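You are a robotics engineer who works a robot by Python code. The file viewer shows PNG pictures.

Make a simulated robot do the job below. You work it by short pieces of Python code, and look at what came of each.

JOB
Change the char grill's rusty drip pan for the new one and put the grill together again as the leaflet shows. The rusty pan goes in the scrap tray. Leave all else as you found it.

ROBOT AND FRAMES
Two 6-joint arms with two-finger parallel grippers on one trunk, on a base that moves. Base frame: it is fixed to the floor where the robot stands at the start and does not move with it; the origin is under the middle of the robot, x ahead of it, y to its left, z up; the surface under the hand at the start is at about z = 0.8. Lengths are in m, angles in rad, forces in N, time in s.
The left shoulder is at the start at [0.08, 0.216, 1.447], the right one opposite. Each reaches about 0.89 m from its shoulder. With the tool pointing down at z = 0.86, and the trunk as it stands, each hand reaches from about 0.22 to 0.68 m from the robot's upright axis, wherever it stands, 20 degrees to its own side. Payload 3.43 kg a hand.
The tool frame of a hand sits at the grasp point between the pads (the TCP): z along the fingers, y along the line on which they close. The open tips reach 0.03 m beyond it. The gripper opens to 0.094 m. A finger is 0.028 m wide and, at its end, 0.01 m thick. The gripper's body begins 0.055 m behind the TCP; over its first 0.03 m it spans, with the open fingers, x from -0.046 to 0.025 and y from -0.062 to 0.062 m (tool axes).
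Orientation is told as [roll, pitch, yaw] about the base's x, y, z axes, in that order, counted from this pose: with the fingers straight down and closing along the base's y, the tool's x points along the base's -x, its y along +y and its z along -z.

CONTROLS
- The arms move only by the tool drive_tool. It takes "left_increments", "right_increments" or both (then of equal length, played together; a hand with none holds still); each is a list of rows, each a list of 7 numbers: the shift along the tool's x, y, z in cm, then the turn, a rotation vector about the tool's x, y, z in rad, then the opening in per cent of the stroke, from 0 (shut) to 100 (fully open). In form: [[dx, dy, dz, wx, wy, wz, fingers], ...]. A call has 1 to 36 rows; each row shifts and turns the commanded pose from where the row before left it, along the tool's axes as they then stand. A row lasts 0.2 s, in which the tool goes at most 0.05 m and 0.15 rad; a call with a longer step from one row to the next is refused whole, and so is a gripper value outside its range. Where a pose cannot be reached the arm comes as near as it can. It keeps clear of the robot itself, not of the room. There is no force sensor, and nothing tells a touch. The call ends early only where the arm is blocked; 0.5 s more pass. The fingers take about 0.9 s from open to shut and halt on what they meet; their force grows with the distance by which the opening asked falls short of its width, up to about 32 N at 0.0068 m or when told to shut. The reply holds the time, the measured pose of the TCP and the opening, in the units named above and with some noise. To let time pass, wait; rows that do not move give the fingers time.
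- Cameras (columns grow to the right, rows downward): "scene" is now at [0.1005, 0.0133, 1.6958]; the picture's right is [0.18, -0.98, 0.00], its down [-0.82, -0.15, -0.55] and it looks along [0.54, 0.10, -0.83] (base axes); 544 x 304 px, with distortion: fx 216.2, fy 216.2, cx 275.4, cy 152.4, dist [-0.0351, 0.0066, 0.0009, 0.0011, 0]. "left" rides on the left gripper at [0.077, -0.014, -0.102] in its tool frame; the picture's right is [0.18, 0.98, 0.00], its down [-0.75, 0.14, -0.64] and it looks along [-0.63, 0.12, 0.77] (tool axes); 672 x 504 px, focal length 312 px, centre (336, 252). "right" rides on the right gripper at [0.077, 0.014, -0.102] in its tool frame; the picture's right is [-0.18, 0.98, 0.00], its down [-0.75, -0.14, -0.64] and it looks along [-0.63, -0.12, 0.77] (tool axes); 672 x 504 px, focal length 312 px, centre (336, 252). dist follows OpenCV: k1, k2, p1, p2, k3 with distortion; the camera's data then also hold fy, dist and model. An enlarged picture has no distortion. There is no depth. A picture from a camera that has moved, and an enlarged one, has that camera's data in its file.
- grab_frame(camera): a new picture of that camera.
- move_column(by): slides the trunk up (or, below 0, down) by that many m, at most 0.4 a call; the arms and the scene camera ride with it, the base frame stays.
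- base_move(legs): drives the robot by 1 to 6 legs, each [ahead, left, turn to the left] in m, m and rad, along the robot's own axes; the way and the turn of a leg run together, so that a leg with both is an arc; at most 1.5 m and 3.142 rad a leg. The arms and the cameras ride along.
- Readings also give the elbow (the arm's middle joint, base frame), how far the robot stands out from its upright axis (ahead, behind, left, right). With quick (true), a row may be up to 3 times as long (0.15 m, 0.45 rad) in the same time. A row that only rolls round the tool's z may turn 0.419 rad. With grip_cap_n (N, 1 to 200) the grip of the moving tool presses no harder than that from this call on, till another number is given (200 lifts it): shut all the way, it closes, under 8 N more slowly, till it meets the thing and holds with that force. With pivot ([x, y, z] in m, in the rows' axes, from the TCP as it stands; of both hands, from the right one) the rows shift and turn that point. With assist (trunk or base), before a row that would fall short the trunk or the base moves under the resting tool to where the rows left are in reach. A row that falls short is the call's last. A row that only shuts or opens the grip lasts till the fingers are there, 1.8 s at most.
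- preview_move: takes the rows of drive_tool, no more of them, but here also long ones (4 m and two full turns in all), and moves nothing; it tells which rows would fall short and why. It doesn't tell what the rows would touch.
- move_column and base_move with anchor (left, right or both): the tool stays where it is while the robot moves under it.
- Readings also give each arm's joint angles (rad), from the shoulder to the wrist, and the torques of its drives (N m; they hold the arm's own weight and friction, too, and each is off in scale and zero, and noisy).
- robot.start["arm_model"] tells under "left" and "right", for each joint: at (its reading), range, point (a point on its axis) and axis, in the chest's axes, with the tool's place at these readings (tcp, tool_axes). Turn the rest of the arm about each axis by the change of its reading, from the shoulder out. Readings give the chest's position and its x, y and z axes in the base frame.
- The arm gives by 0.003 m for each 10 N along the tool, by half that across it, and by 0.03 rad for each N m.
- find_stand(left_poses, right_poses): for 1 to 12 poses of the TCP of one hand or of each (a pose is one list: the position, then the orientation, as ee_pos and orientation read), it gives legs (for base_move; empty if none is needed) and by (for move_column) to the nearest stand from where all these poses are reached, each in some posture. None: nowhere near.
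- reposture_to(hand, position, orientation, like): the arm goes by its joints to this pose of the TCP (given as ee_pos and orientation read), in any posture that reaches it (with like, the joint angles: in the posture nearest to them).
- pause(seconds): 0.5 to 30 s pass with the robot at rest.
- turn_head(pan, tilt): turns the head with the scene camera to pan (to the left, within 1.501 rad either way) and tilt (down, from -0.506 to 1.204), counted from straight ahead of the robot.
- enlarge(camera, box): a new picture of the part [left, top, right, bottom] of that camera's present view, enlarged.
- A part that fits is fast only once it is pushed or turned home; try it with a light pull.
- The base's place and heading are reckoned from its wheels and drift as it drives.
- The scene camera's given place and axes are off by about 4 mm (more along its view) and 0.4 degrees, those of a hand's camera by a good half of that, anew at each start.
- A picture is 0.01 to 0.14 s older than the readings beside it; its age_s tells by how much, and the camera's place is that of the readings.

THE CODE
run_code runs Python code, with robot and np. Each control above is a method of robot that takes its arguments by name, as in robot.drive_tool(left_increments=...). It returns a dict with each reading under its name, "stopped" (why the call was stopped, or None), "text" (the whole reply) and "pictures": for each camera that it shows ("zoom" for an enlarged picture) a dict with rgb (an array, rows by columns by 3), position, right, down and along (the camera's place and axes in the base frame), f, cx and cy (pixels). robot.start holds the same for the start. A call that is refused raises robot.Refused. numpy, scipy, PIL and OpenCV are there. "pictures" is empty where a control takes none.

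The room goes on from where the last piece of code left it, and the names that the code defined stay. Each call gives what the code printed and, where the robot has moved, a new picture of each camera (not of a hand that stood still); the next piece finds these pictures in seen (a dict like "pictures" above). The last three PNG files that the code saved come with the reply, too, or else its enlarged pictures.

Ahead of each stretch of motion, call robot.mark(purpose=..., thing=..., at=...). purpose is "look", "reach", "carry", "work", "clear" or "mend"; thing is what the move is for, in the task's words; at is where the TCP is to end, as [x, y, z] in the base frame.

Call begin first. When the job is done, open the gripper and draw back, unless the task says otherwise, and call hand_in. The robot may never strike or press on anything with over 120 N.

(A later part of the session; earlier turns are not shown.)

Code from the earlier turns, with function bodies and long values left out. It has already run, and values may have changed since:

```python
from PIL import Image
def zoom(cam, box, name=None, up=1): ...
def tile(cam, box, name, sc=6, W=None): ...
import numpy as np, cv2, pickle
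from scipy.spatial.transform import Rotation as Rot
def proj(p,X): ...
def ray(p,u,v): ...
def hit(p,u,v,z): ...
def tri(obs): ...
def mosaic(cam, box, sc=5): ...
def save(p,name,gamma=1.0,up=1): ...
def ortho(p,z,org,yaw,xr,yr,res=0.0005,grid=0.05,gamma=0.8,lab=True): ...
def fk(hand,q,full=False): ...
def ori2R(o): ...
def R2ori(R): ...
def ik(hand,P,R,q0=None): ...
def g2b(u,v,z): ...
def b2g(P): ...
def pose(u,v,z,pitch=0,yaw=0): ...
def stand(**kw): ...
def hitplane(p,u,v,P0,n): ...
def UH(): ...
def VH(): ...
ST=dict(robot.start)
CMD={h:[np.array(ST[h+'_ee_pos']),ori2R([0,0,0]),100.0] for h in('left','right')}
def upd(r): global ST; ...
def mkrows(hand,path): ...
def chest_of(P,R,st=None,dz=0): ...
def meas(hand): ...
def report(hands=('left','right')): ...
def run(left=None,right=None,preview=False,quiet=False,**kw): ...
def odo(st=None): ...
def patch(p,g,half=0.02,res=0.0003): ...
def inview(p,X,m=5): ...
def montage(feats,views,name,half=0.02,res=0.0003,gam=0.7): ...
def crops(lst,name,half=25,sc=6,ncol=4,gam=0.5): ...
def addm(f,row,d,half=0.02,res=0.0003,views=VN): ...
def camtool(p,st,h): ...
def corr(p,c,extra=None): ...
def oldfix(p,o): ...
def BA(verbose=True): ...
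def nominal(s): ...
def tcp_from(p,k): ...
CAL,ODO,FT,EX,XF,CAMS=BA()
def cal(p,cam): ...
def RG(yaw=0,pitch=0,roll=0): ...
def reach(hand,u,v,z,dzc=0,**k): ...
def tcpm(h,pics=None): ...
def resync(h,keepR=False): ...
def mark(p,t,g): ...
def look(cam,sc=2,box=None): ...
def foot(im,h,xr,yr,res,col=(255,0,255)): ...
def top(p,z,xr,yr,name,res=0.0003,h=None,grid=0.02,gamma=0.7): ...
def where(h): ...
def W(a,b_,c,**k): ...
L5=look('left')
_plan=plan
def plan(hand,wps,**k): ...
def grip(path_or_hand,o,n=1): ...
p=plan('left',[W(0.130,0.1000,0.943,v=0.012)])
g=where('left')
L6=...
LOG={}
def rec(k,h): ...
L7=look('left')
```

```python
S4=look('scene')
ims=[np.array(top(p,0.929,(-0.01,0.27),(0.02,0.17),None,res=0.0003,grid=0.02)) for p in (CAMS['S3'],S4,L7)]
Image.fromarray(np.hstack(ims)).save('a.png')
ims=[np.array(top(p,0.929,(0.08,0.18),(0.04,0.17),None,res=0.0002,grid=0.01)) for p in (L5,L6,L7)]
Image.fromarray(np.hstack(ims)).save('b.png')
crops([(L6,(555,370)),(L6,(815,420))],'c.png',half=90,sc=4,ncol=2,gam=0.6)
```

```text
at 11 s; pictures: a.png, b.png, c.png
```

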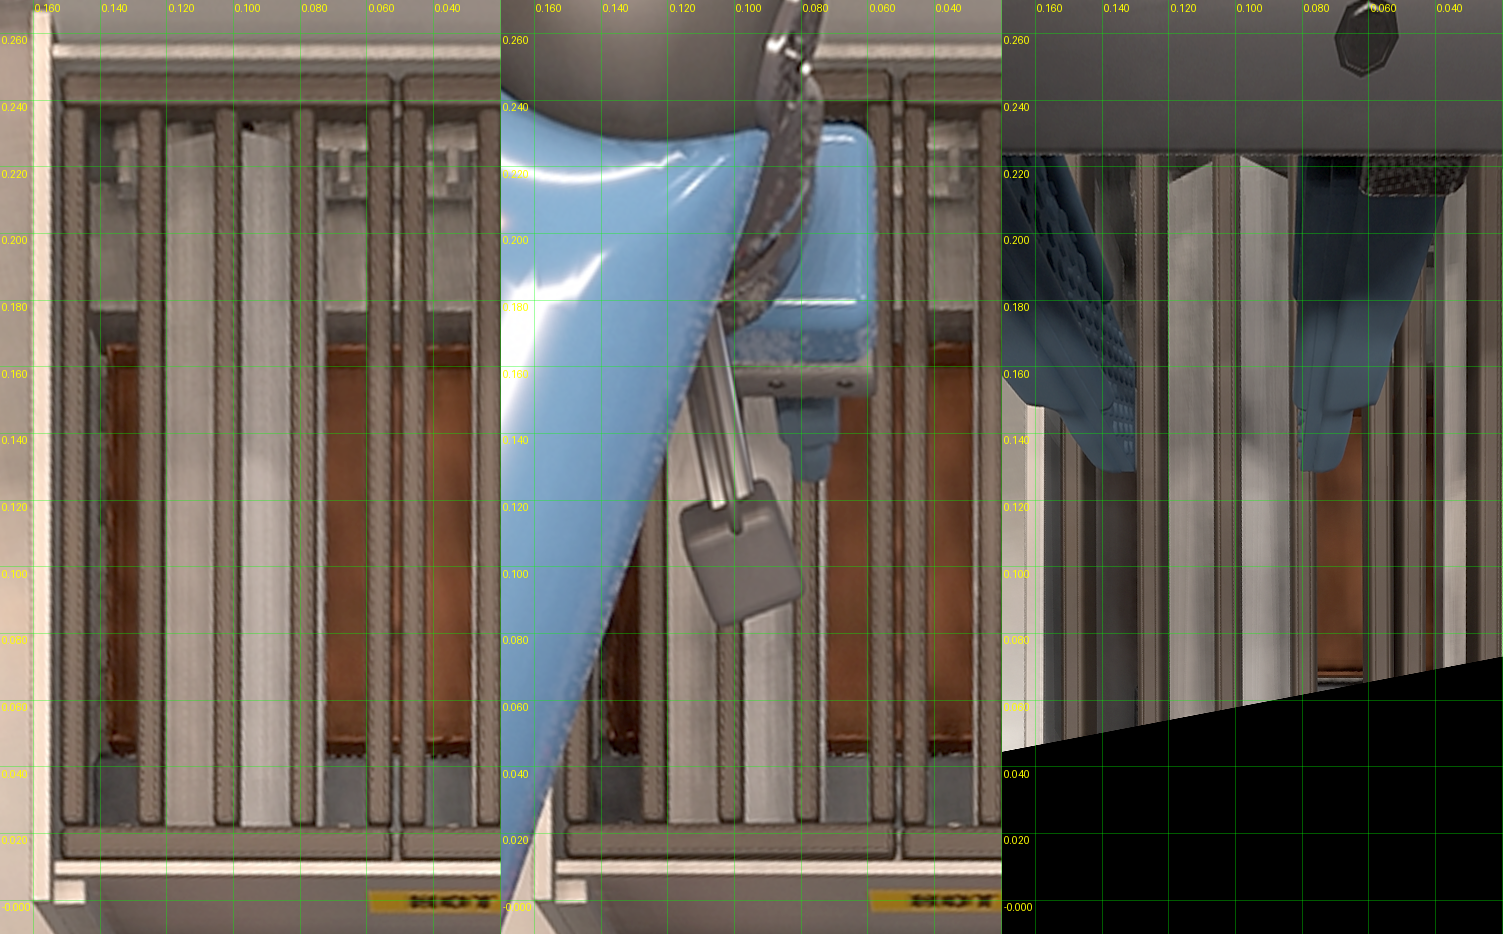

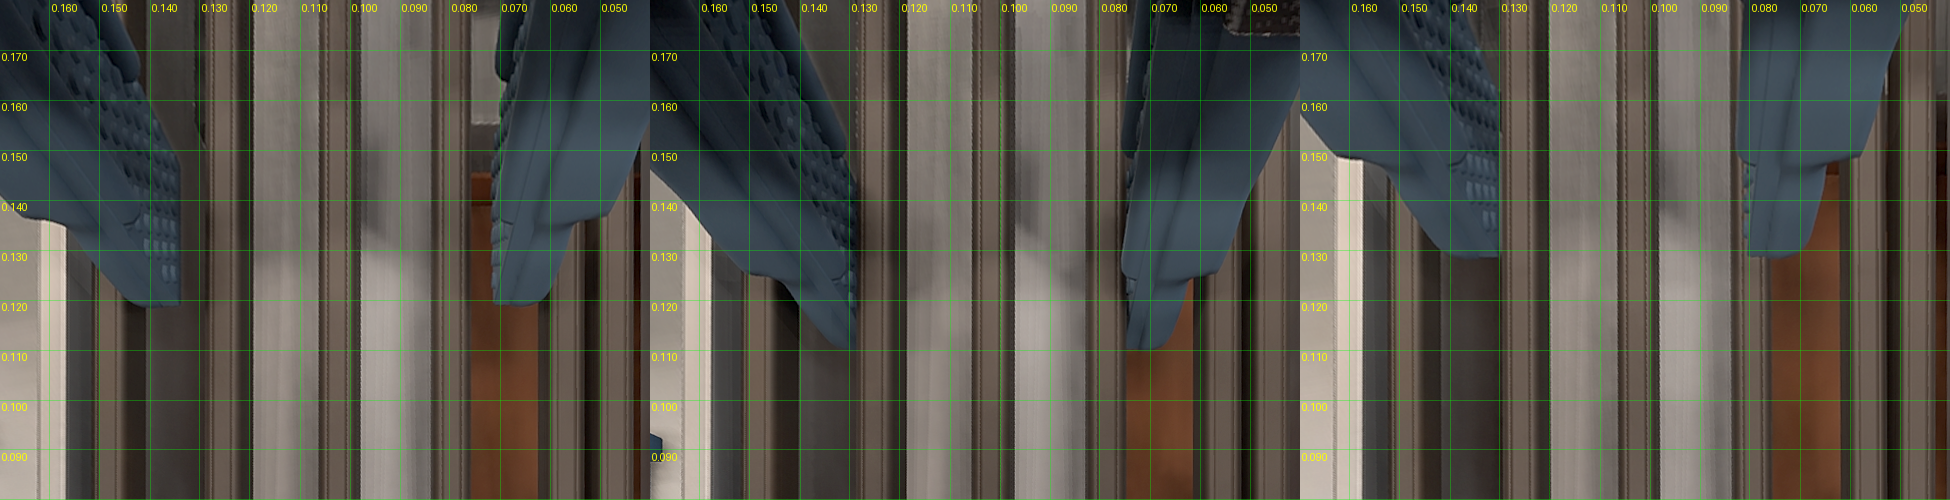

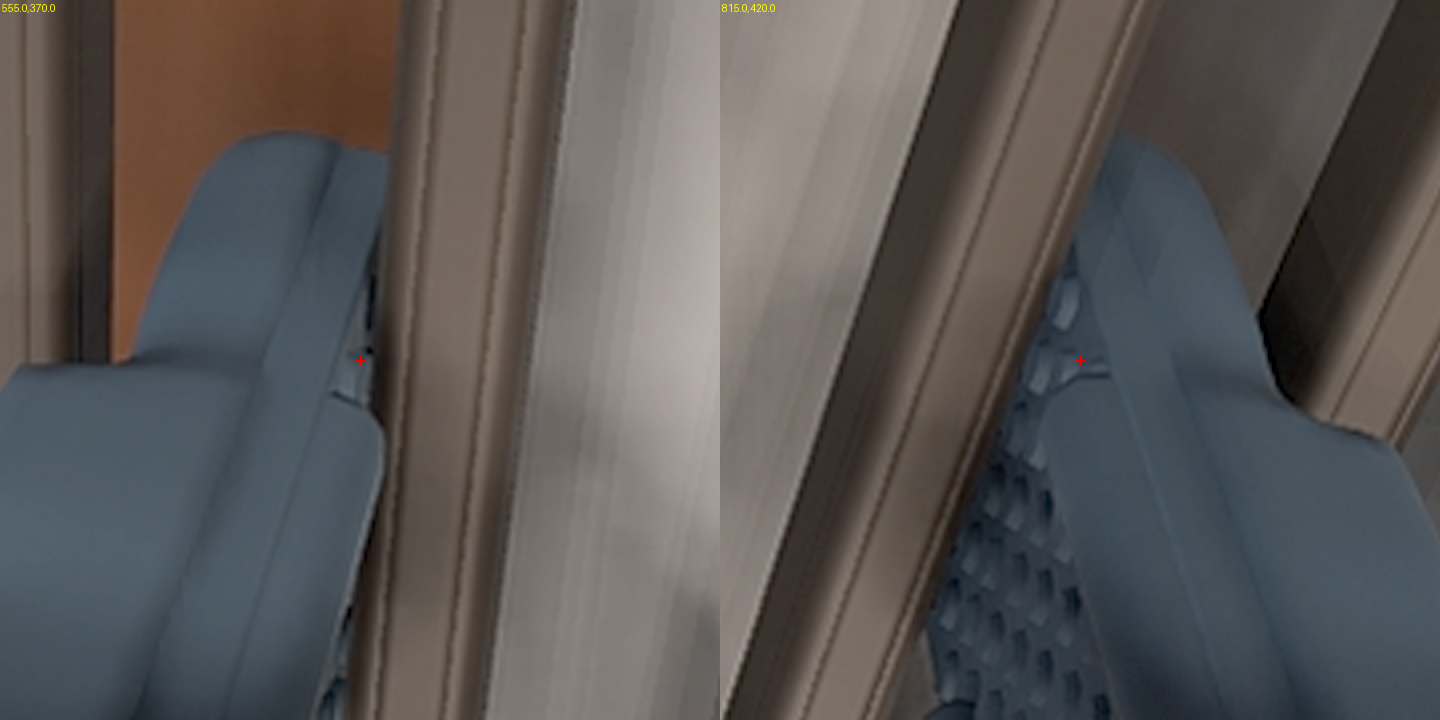

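```python
mark('mend','left grate',(0.130,0.102,0.939))
p=plan('left',[W(0.1295,0.1005,0.968,o=62.5,v=0.004),W(0.1295,0.1005,0.939,v=0.012)])
p=grip('left',62.5,2)+p
print(len(p)); run(p); g=where('left'); print(ST['left_joint torques'])
if abs(g[2]-0.939)<0.002:
    run(grip('left',0,2)); where('left'); print(ST['left_joint torques'])
    rec('grateL_in','left'); L8=look('left')
    run(plan('left',[W(0.1295,0.1005,0.945,v=0.004)])); where('left'); print(ST['left_joint torques'])
    L9=look('left'); save(L8,'a.png',0.7); save(L9,'b.png',0.7)
    save(look('scene',box=[230,150,360,260]),'c.png',0.7,1.6)
```

```text
8
left g [0.1296 0.1041 0.9387] err mm(u,v,z) [ 0.1  3.6 -0.3] rot err [0.003 0.001 0.004] w 0.0591
t 13.7 chest z 1.5006 stopped None
left at [0.1306 0.1035 0.9392] roll,pitch,yaw [0.0012 0.001  0.004 ] minus cmd mm [1.1 3.  0.2] w 0.0591
[0.51, 8.46, 2.32, 6.45, -0.09, 0.1, -0.03]
left g [0.1306 0.1038 0.9389] err mm(u,v,z) [ 1.1  3.3 -0.1] rot err [ 0.003 -0.001  0.004] w 0.0538
t 15.3 chest z 1.4995 stopped None
left at [0.1312 0.1036 0.9391] roll,pitch,yaw [0.0011 0.0013 0.0031] minus cmd mm [1.7 3.1 0.1] w 0.0538
[0.58, 8.97, 2.2, 5.89, -0.16, 0.07, 0.01]
left g [0.1317 0.103  0.9392] err mm(u,v,z) [ 2.2  2.5 -5.8] rot err [0.005 0.001 0.004] w 0.0538
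t 16.1 chest z 1.4998 stopped None
left at [0.1319 0.1033 0.9404] roll,pitch,yaw [0.0016 0.0034 0.0025] minus cmd mm [ 2.4  2.8 -4.6] w 0.0538
[0.83, 13.17, 2.19, 8.6, -0.05, 0.05, -0.05]
at 16 s; pictures: scene, left, a.png, b.png, c.png
```

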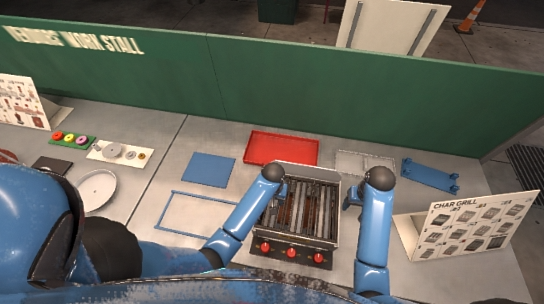

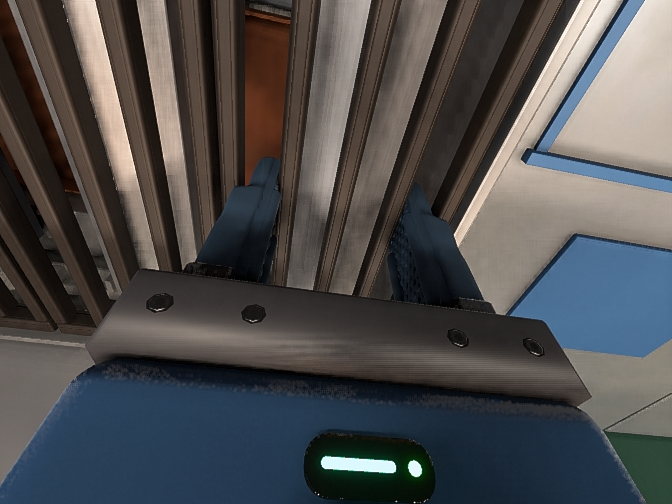

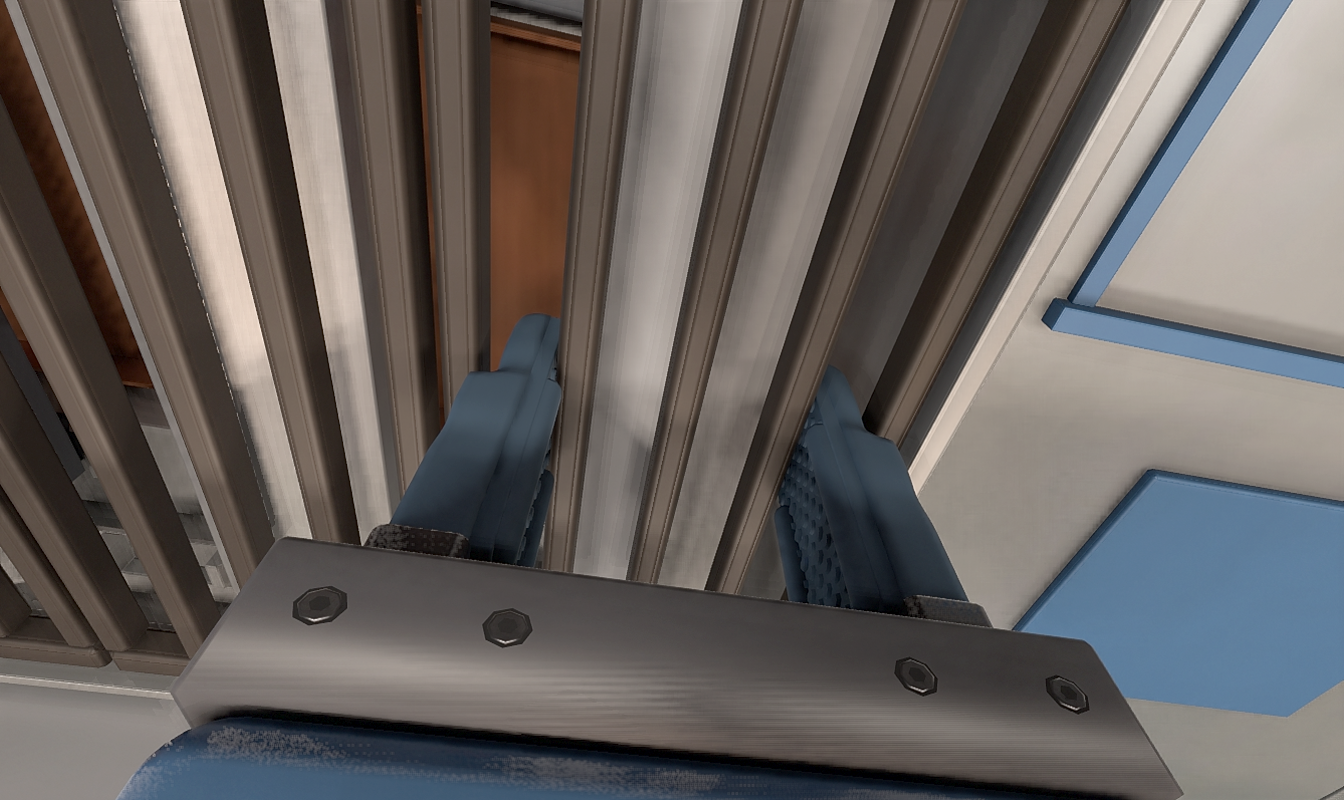

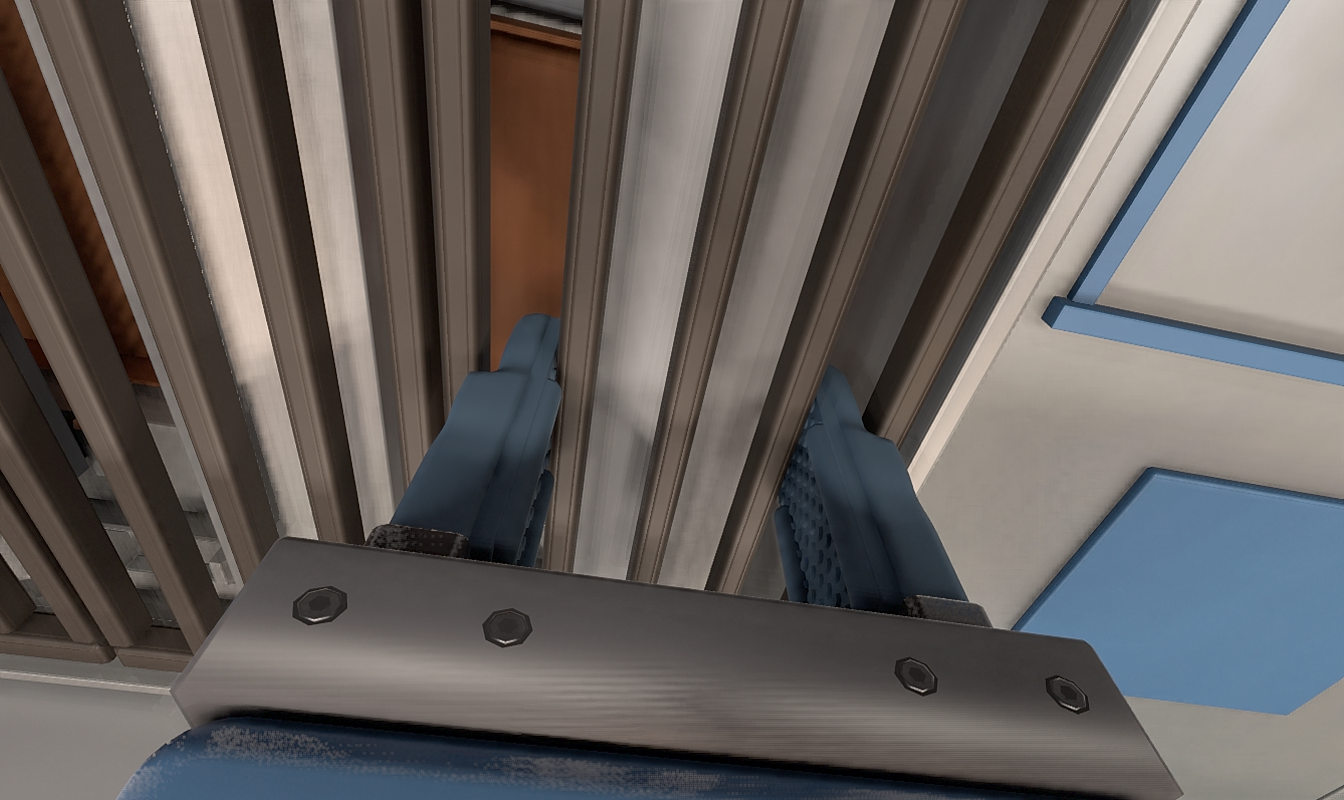

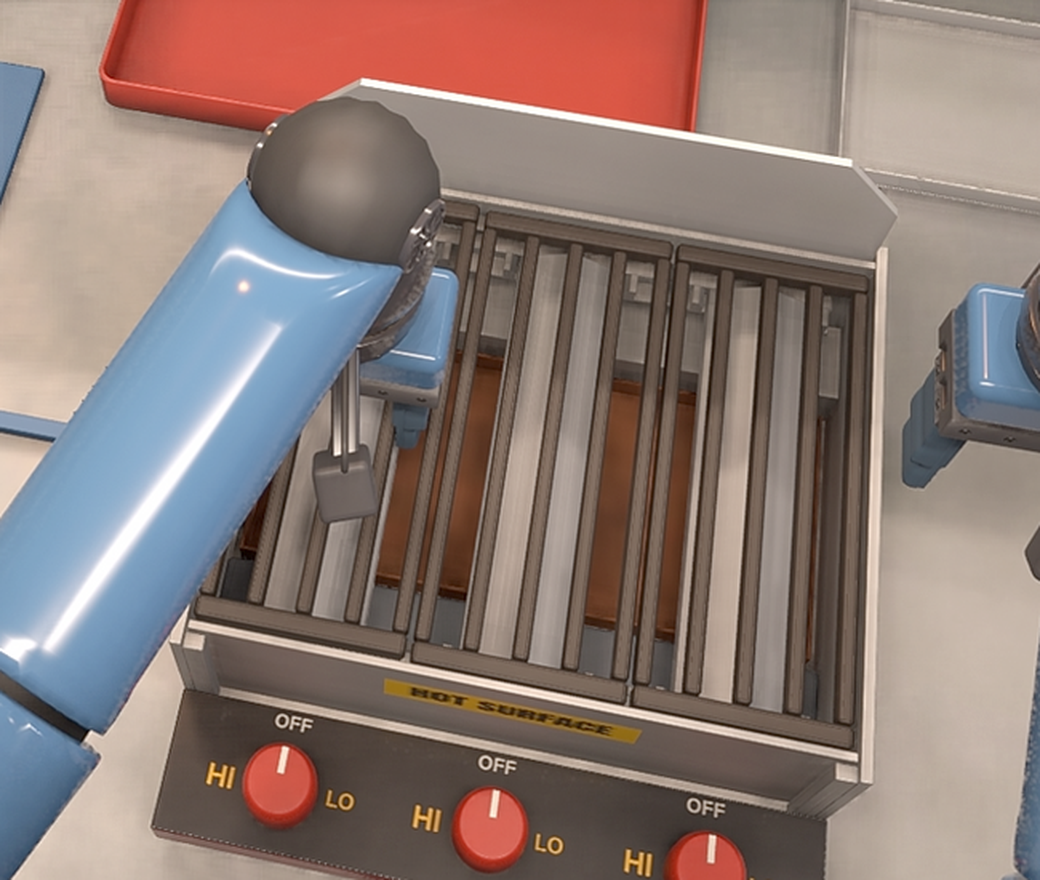

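```python
run(plan('left',[W(0.1290,0.1005,0.957,v=0.005)])); where('left'); print(ST['left_joint torques'])
L10=look('left'); save(L10,'b.png',0.7)
save(look('scene',box=[230,150,360,260]),'c.png',0.7,1.6)
```

```text
left g [0.1289 0.103  0.9569] err mm(u,v,z) [-0.1  2.5 -0.1] rot err [ 0.002 -0.001  0.003] w 0.0538
t 17.7 chest z 1.4999 stopped None
left at [0.1294 0.1025 0.9563] roll,pitch,yaw [0.0002 0.0021 0.0028] minus cmd mm [ 0.4  2.  -0.7] w 0.0538
[1.1, 12.89, 2.29, 8.96, -0.08, -0.04, -0.08]
at 18 s; pictures: scene, left, b.png, c.png
```

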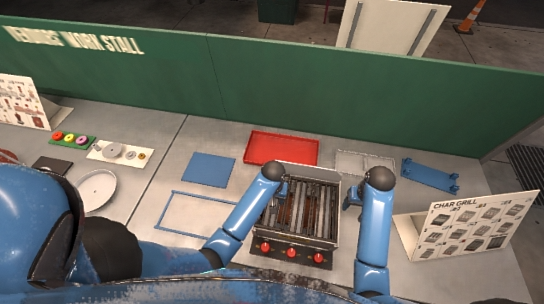

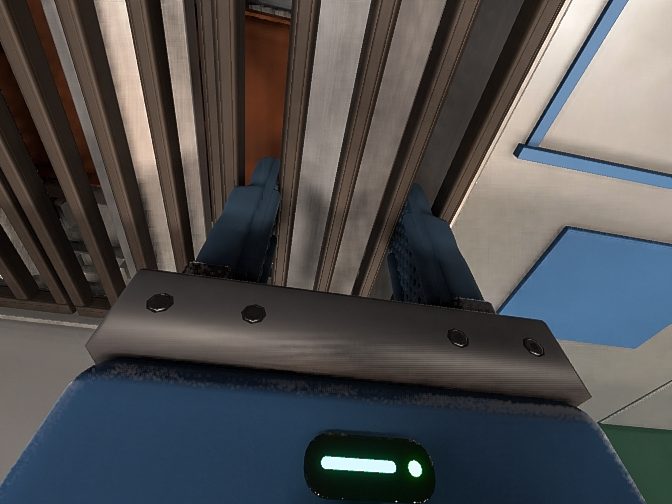

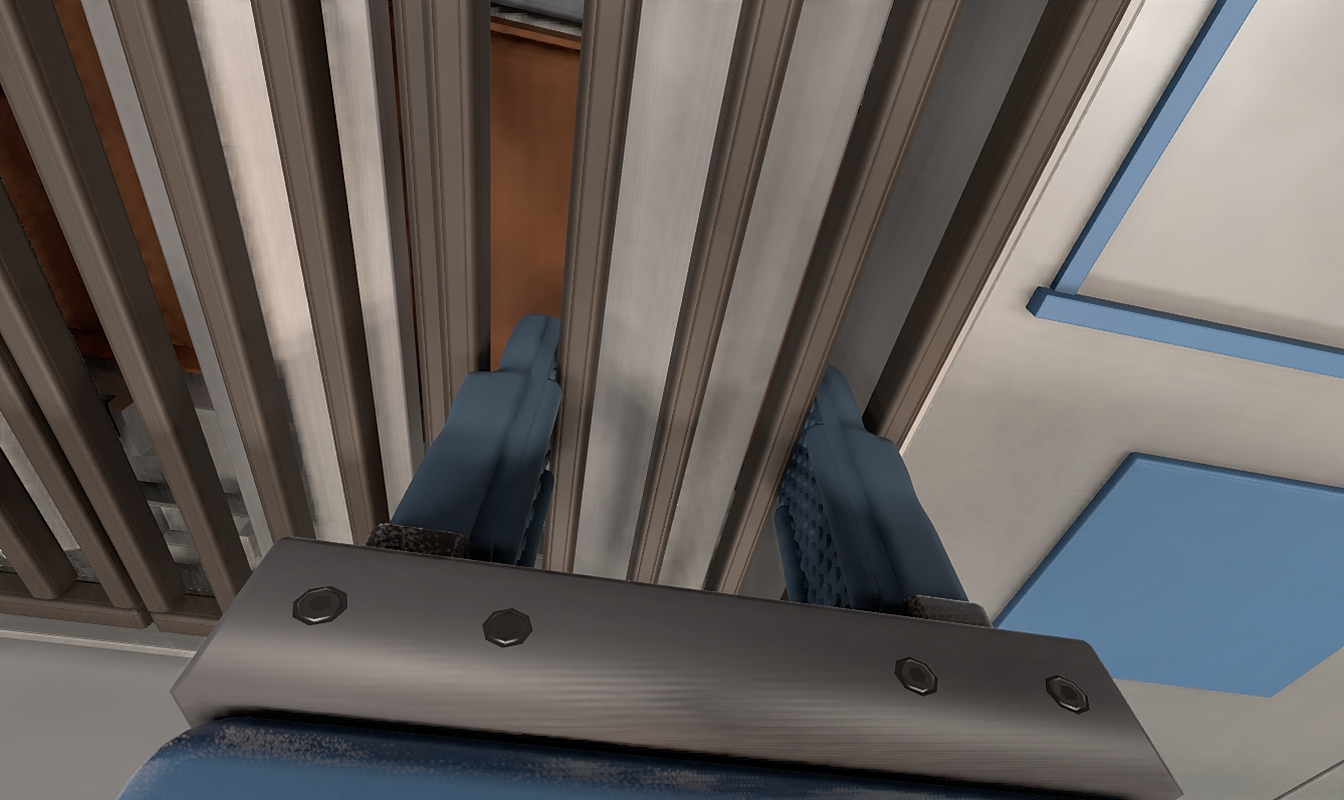

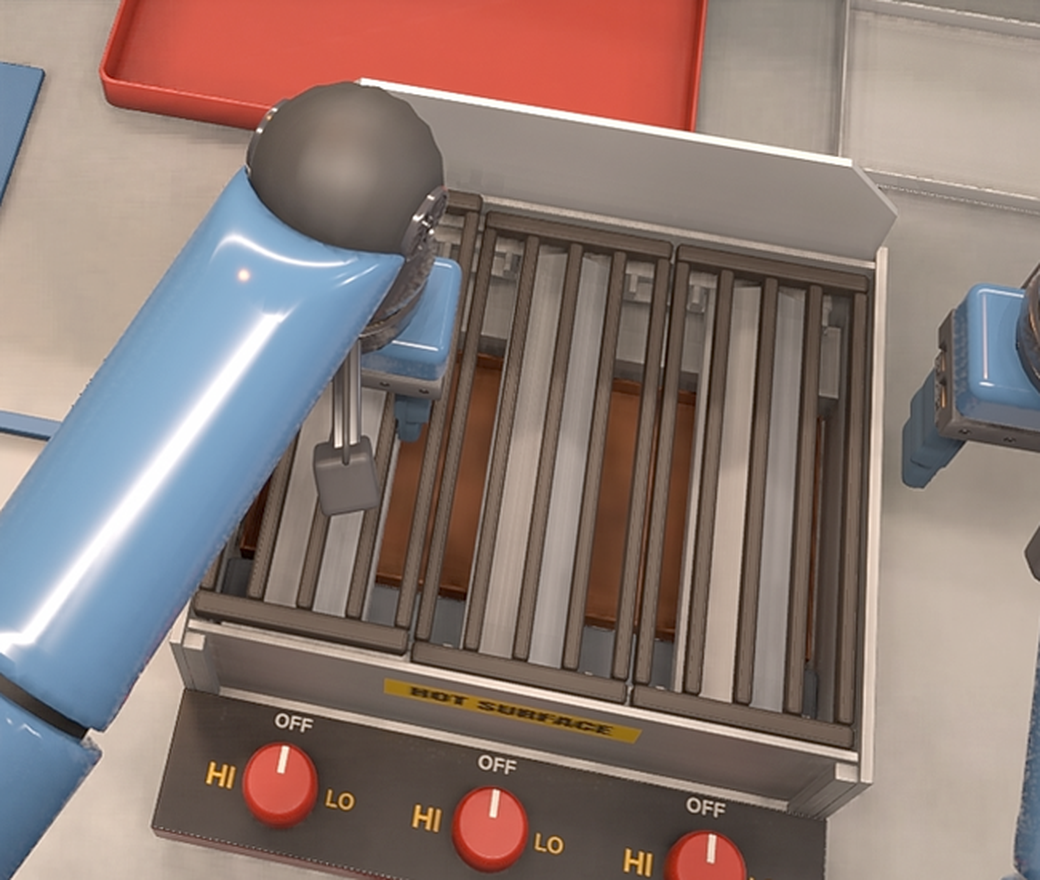

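```python
mark('carry','left grate',(0.043,0.535,0.832))
p=plan('left',[W(0.129,0.101,0.985,v=0.02,b=0.02),W(0.10,0.27,0.985,v=0.04,b=0.08),W(0.043,0.533,0.90,v=0.04,b=0.05),W(0.043,0.533,0.845,v=0.025)],acc=0.008)
run(p,preview=True); run(p); where('left'); print(ST['left_joint torques'])
L11=look('left'); save(L11,'a.png',0.7)
S5=look('scene',box=[110,120,470,285]); top(S5,0.83,(-0.12,0.3),(0.15,0.68),'b.png',res=0.0005,grid=0.05,h='left')
top(S5,0.91,(-0.02,0.28),(-0.17,0.17),'c.png',res=0.0003)
```

```text
18 rows: every row is in reach
left g [0.0428 0.5341 0.8438] err mm(u,v,z) [-0.2  1.1 -1.2] rot err [ 0.002 -0.001  0.005] w 0.0538
t 21.8 chest z 1.4996 stopped None
left at [0.0438 0.5336 0.8442] roll,pitch,yaw [-0.0008  0.0014  0.0039] minus cmd mm [ 0.8  0.6 -0.8] w 0.0538
[0.54, 13.76, 2.22, 8.6, -0.14, 0.02, -0.03]
at 22 s; pictures: scene, left, a.png, b.png, c.png
```

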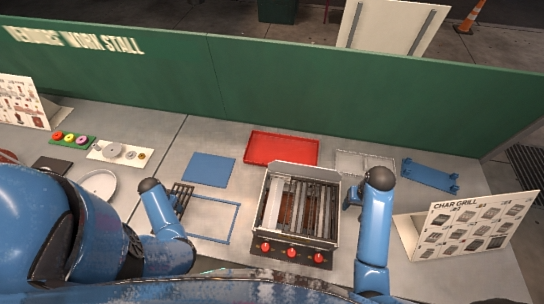

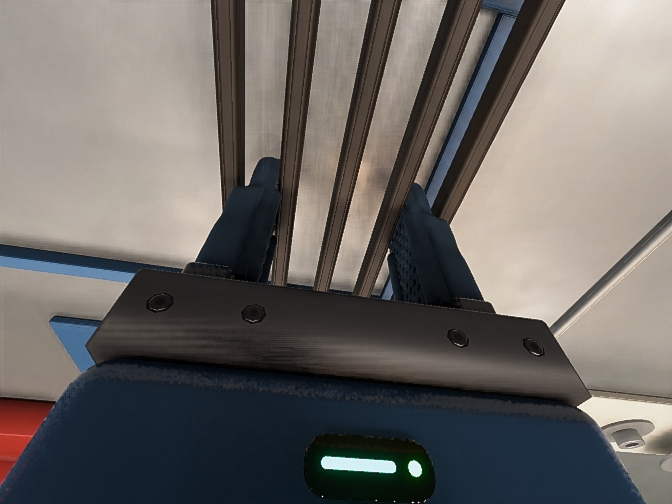

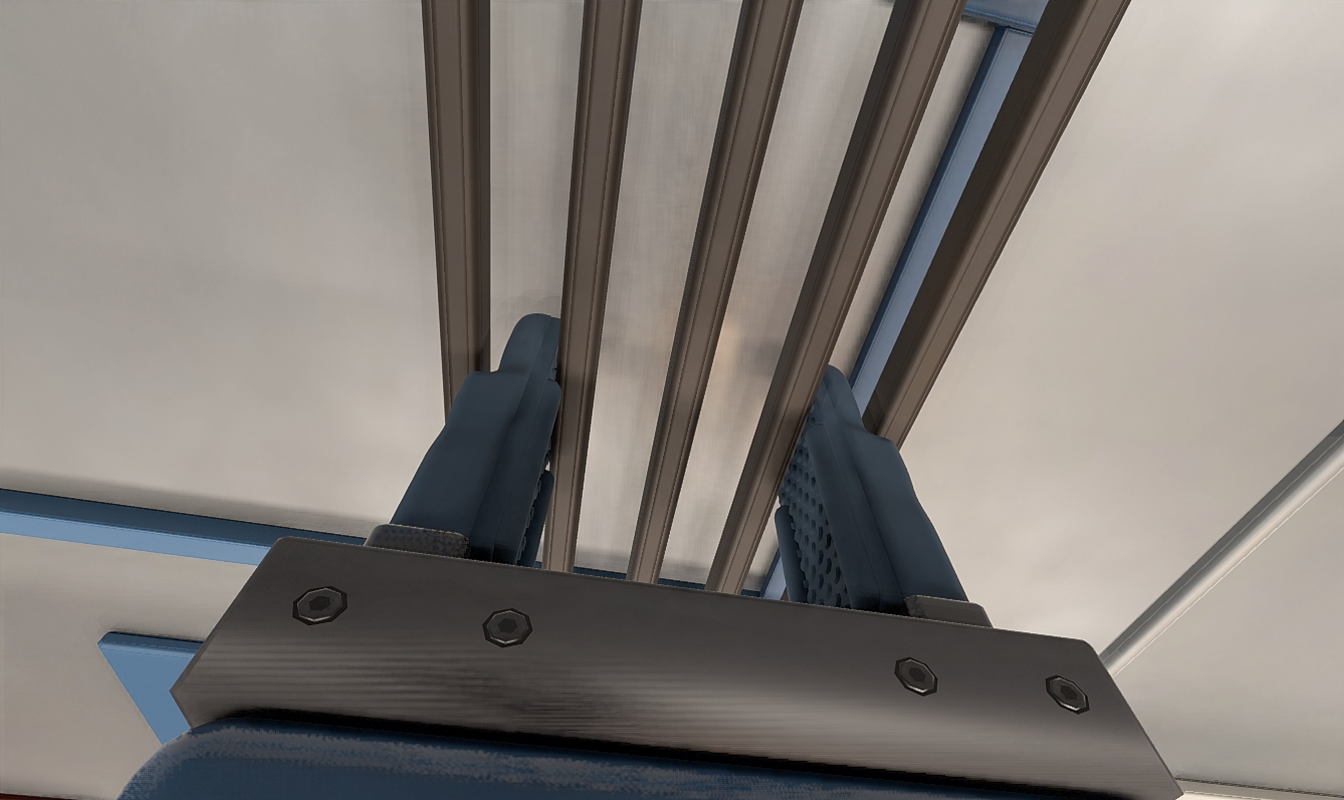

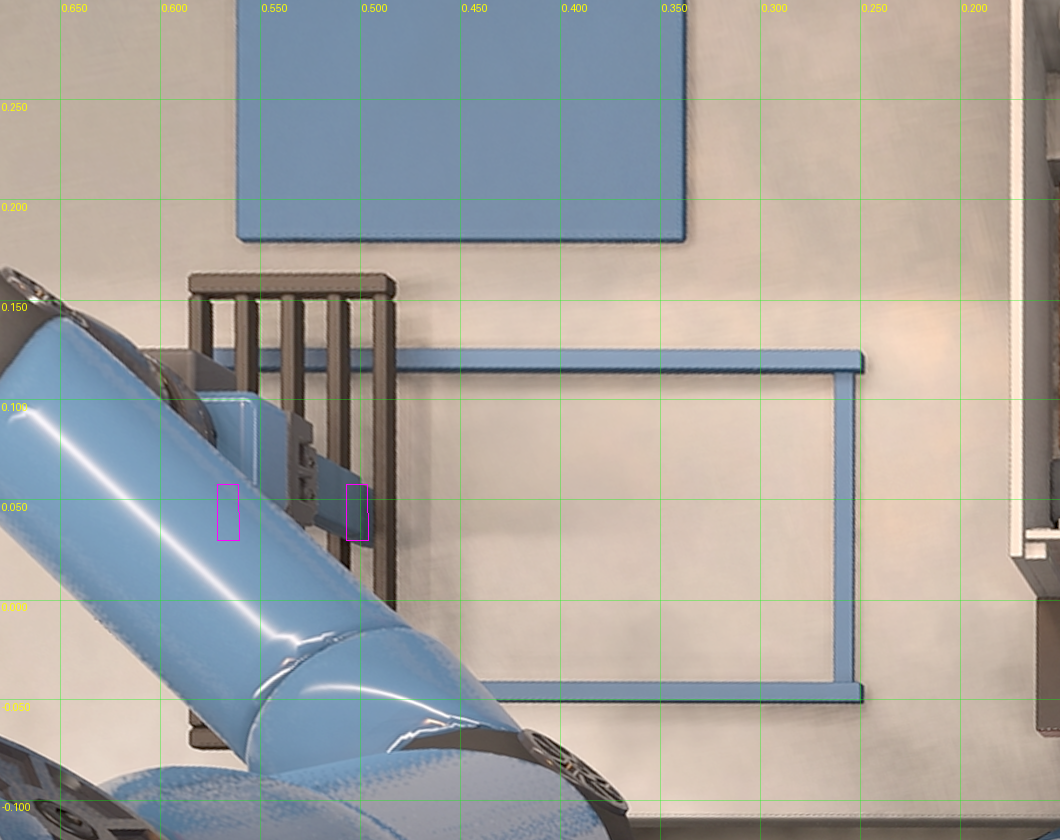

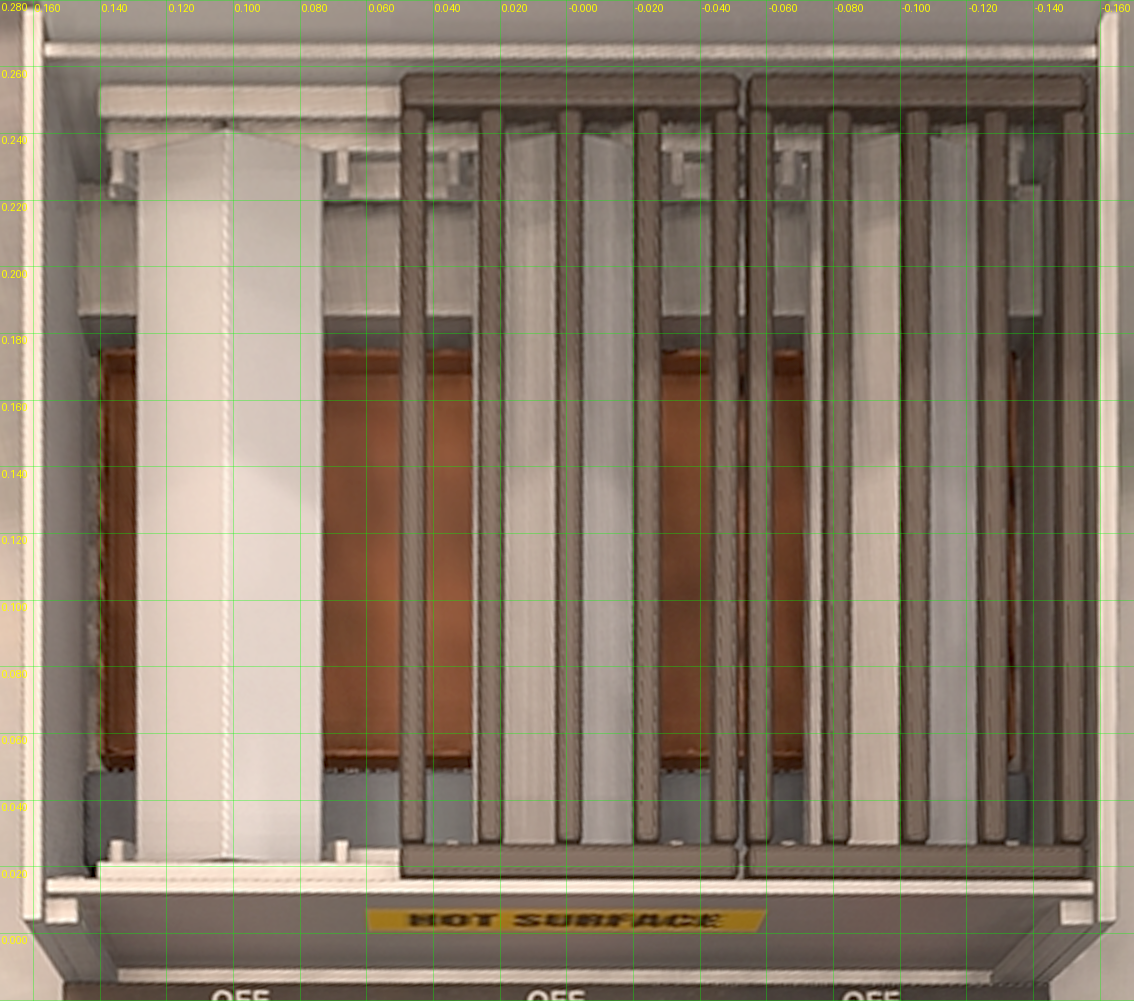

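```python
def hu(p,x,y,u): return b2g(hitplane(p,x,y,g2b(u,0,0),UH()))
def hv(p,x,y,v): return b2g(hitplane(p,x,y,g2b(0,v,0),VH()))
def hz(p,x,y,z): return b2g(hit(p,x,y,z))
def trg(*obs):
    X,e=tri(obs); return np.round(b2g(X),4),np.round(e*1000,1)
print(hu(L11,100,544,0.1323),hu(L11,100,523,0.1223),hu(L11,100,499,0.1223))
print('mat corner',trg((L11,100,642),(L10,1136,459),(L7,1113,428)))
print('rail end',trg((L10,1040,316),(L7,1016,289),(CAMS['L0'],683,434)))
ims=[np.array(top(p,0.81,(0.10,0.22),(0.33,0.50),None,res=0.0003,grid=0.01)) for p in (L11,L10,S5)]
Image.fromarray(np.hstack(ims)).save('a.png')
```

```text
[0.1323 0.3704 0.8103] [0.1223 0.3744 0.8109] [0.1223 0.3681 0.8011]
mat corner (array([0.1905, 0.3479, 0.8076]), array([0.8, 0.6, 1.2]))
rail end (array([0.1307, 0.256 , 0.811 ]), array([0.5, 1.7, 2.1]))
at 22 s; pictures: a.png
```

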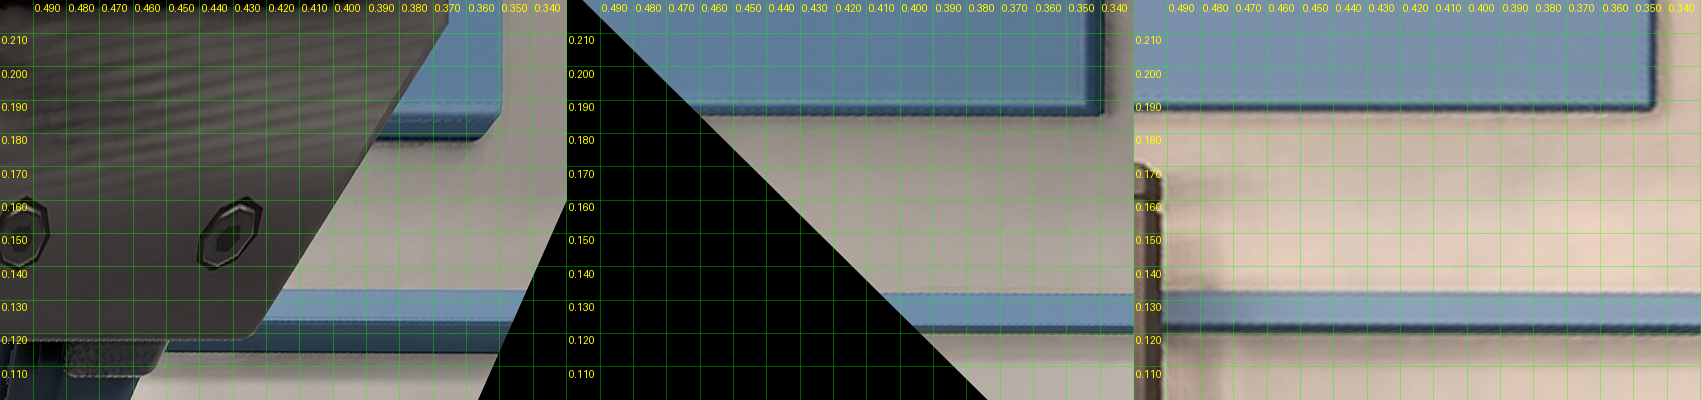

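```python
run(plan('left',[W(0.043,0.533,0.8312,v=0.006)],vend=0.003)); where('left'); print(ST['left_joint torques'])
L12=look('left'); save(L12,'a.png',0.7)
```

```text
left g [0.0436 0.5344 0.8315] err mm(u,v,z) [0.6 1.4 0.3] rot err [ 0.002 -0.     0.001] w 0.0538
t 22.8 chest z 1.4997 stopped None
left at [0.0439 0.5343 0.8322] roll,pitch,yaw [0.0008 0.0013 0.002 ] minus cmd mm [0.9 1.3 1. ] w 0.0538
[0.42, 13.64, 2.23, 7.13, -0.2, -0.15, 0.02]
at 23 s; pictures: scene, left, a.png
```

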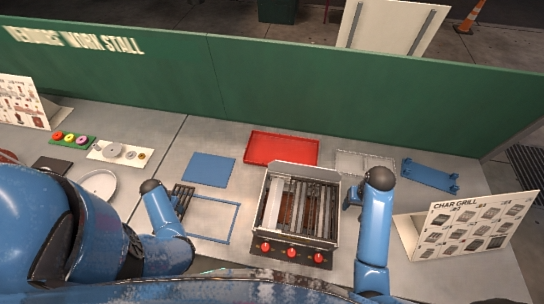

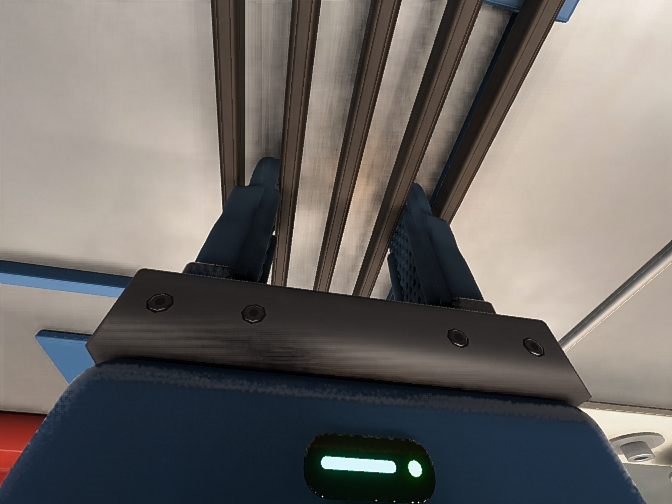

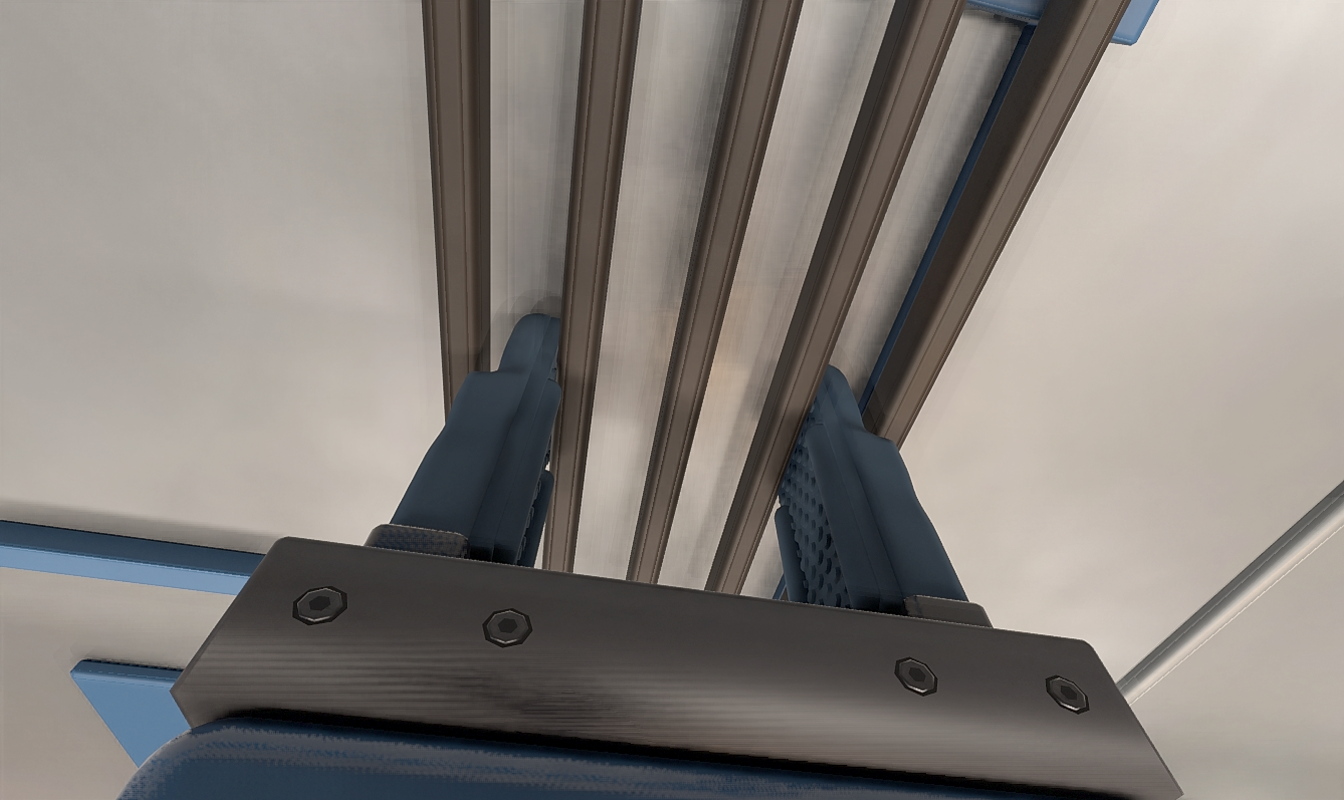

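```python
def bias(h,du,dv,dz,yaw=0):
    CMD[h][0]=CMD[h][0]+du*UH()+dv*VH()+[0,0,dz]; CMD[h][1]=Rot.from_euler('z',yaw).as_matrix()@CMD[h][1]
bias('left',0.0007,0.0018,-0.0002,0.003)
mark('clear','left grate',(0.043,0.535,0.87))
g=b2g(CMD['left'][0])
p=plan('left',[W(g[0],g[1],0.8298)]); p=p+grip(p,62.5,2)
run(p); where('left'); print(ST['left_joint torques']); rec('grateL_out','left')
L13=look('left'); save(L13,'a.png',0.7)
if ST['left_width']>0.057:
    mark('reach','middle grate',(0.130,0.0,0.939))
    p=plan('left',[W(g[0],g[1],0.875,v=0.03,b=0.015),W(0.07,0.36,1.0,b=0.08),W(0.130,0.0,1.0,R=RG(),b=0.035),W(0.130,0.0,0.964,v=0.025)])
    run(p); where('left')
    L14=look('left'); top(L14,0.929,(0.04,0.22),(-0.08,0.08),'b.png',res=0.0002,h='left')
    S6=look('scene',box=[110,120,470,285]); top(S6,0.82,(-0.12,0.3),(0.15,0.68),'c.png',res=0.0005,grid=0.05)
```

```text
left g [0.0419 0.5345 0.8306] err mm(u,v,z) [-1.8 -0.3  0.8] rot err [ 0.002 -0.     0.001] w 0.0587
t 23.7 chest z 1.5001 stopped None
left at [0.0428 0.5347 0.8305] roll,pitch,yaw [0.0004 0.0015 0.0039] minus cmd mm [-0.9 -0.1  0.7] w 0.0587
[0.88, 10.41, 2.15, 4.84, -0.04, 0.28, -0.06]
left g [0.1282 0.0005 0.9625] err mm(u,v,z) [-1.8  0.5 -1.5] rot err [ 0.     0.    -0.005] w 0.0587
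t 27.7 chest z 1.5001 stopped None
left at [0.1285 0.0001 0.9631] roll,pitch,yaw [ 0.      0.0006 -0.0057] minus cmd mm [-1.5  0.1 -0.9] w 0.0587
at 28 s; pictures: scene, left, a.png, b.png, c.png
```

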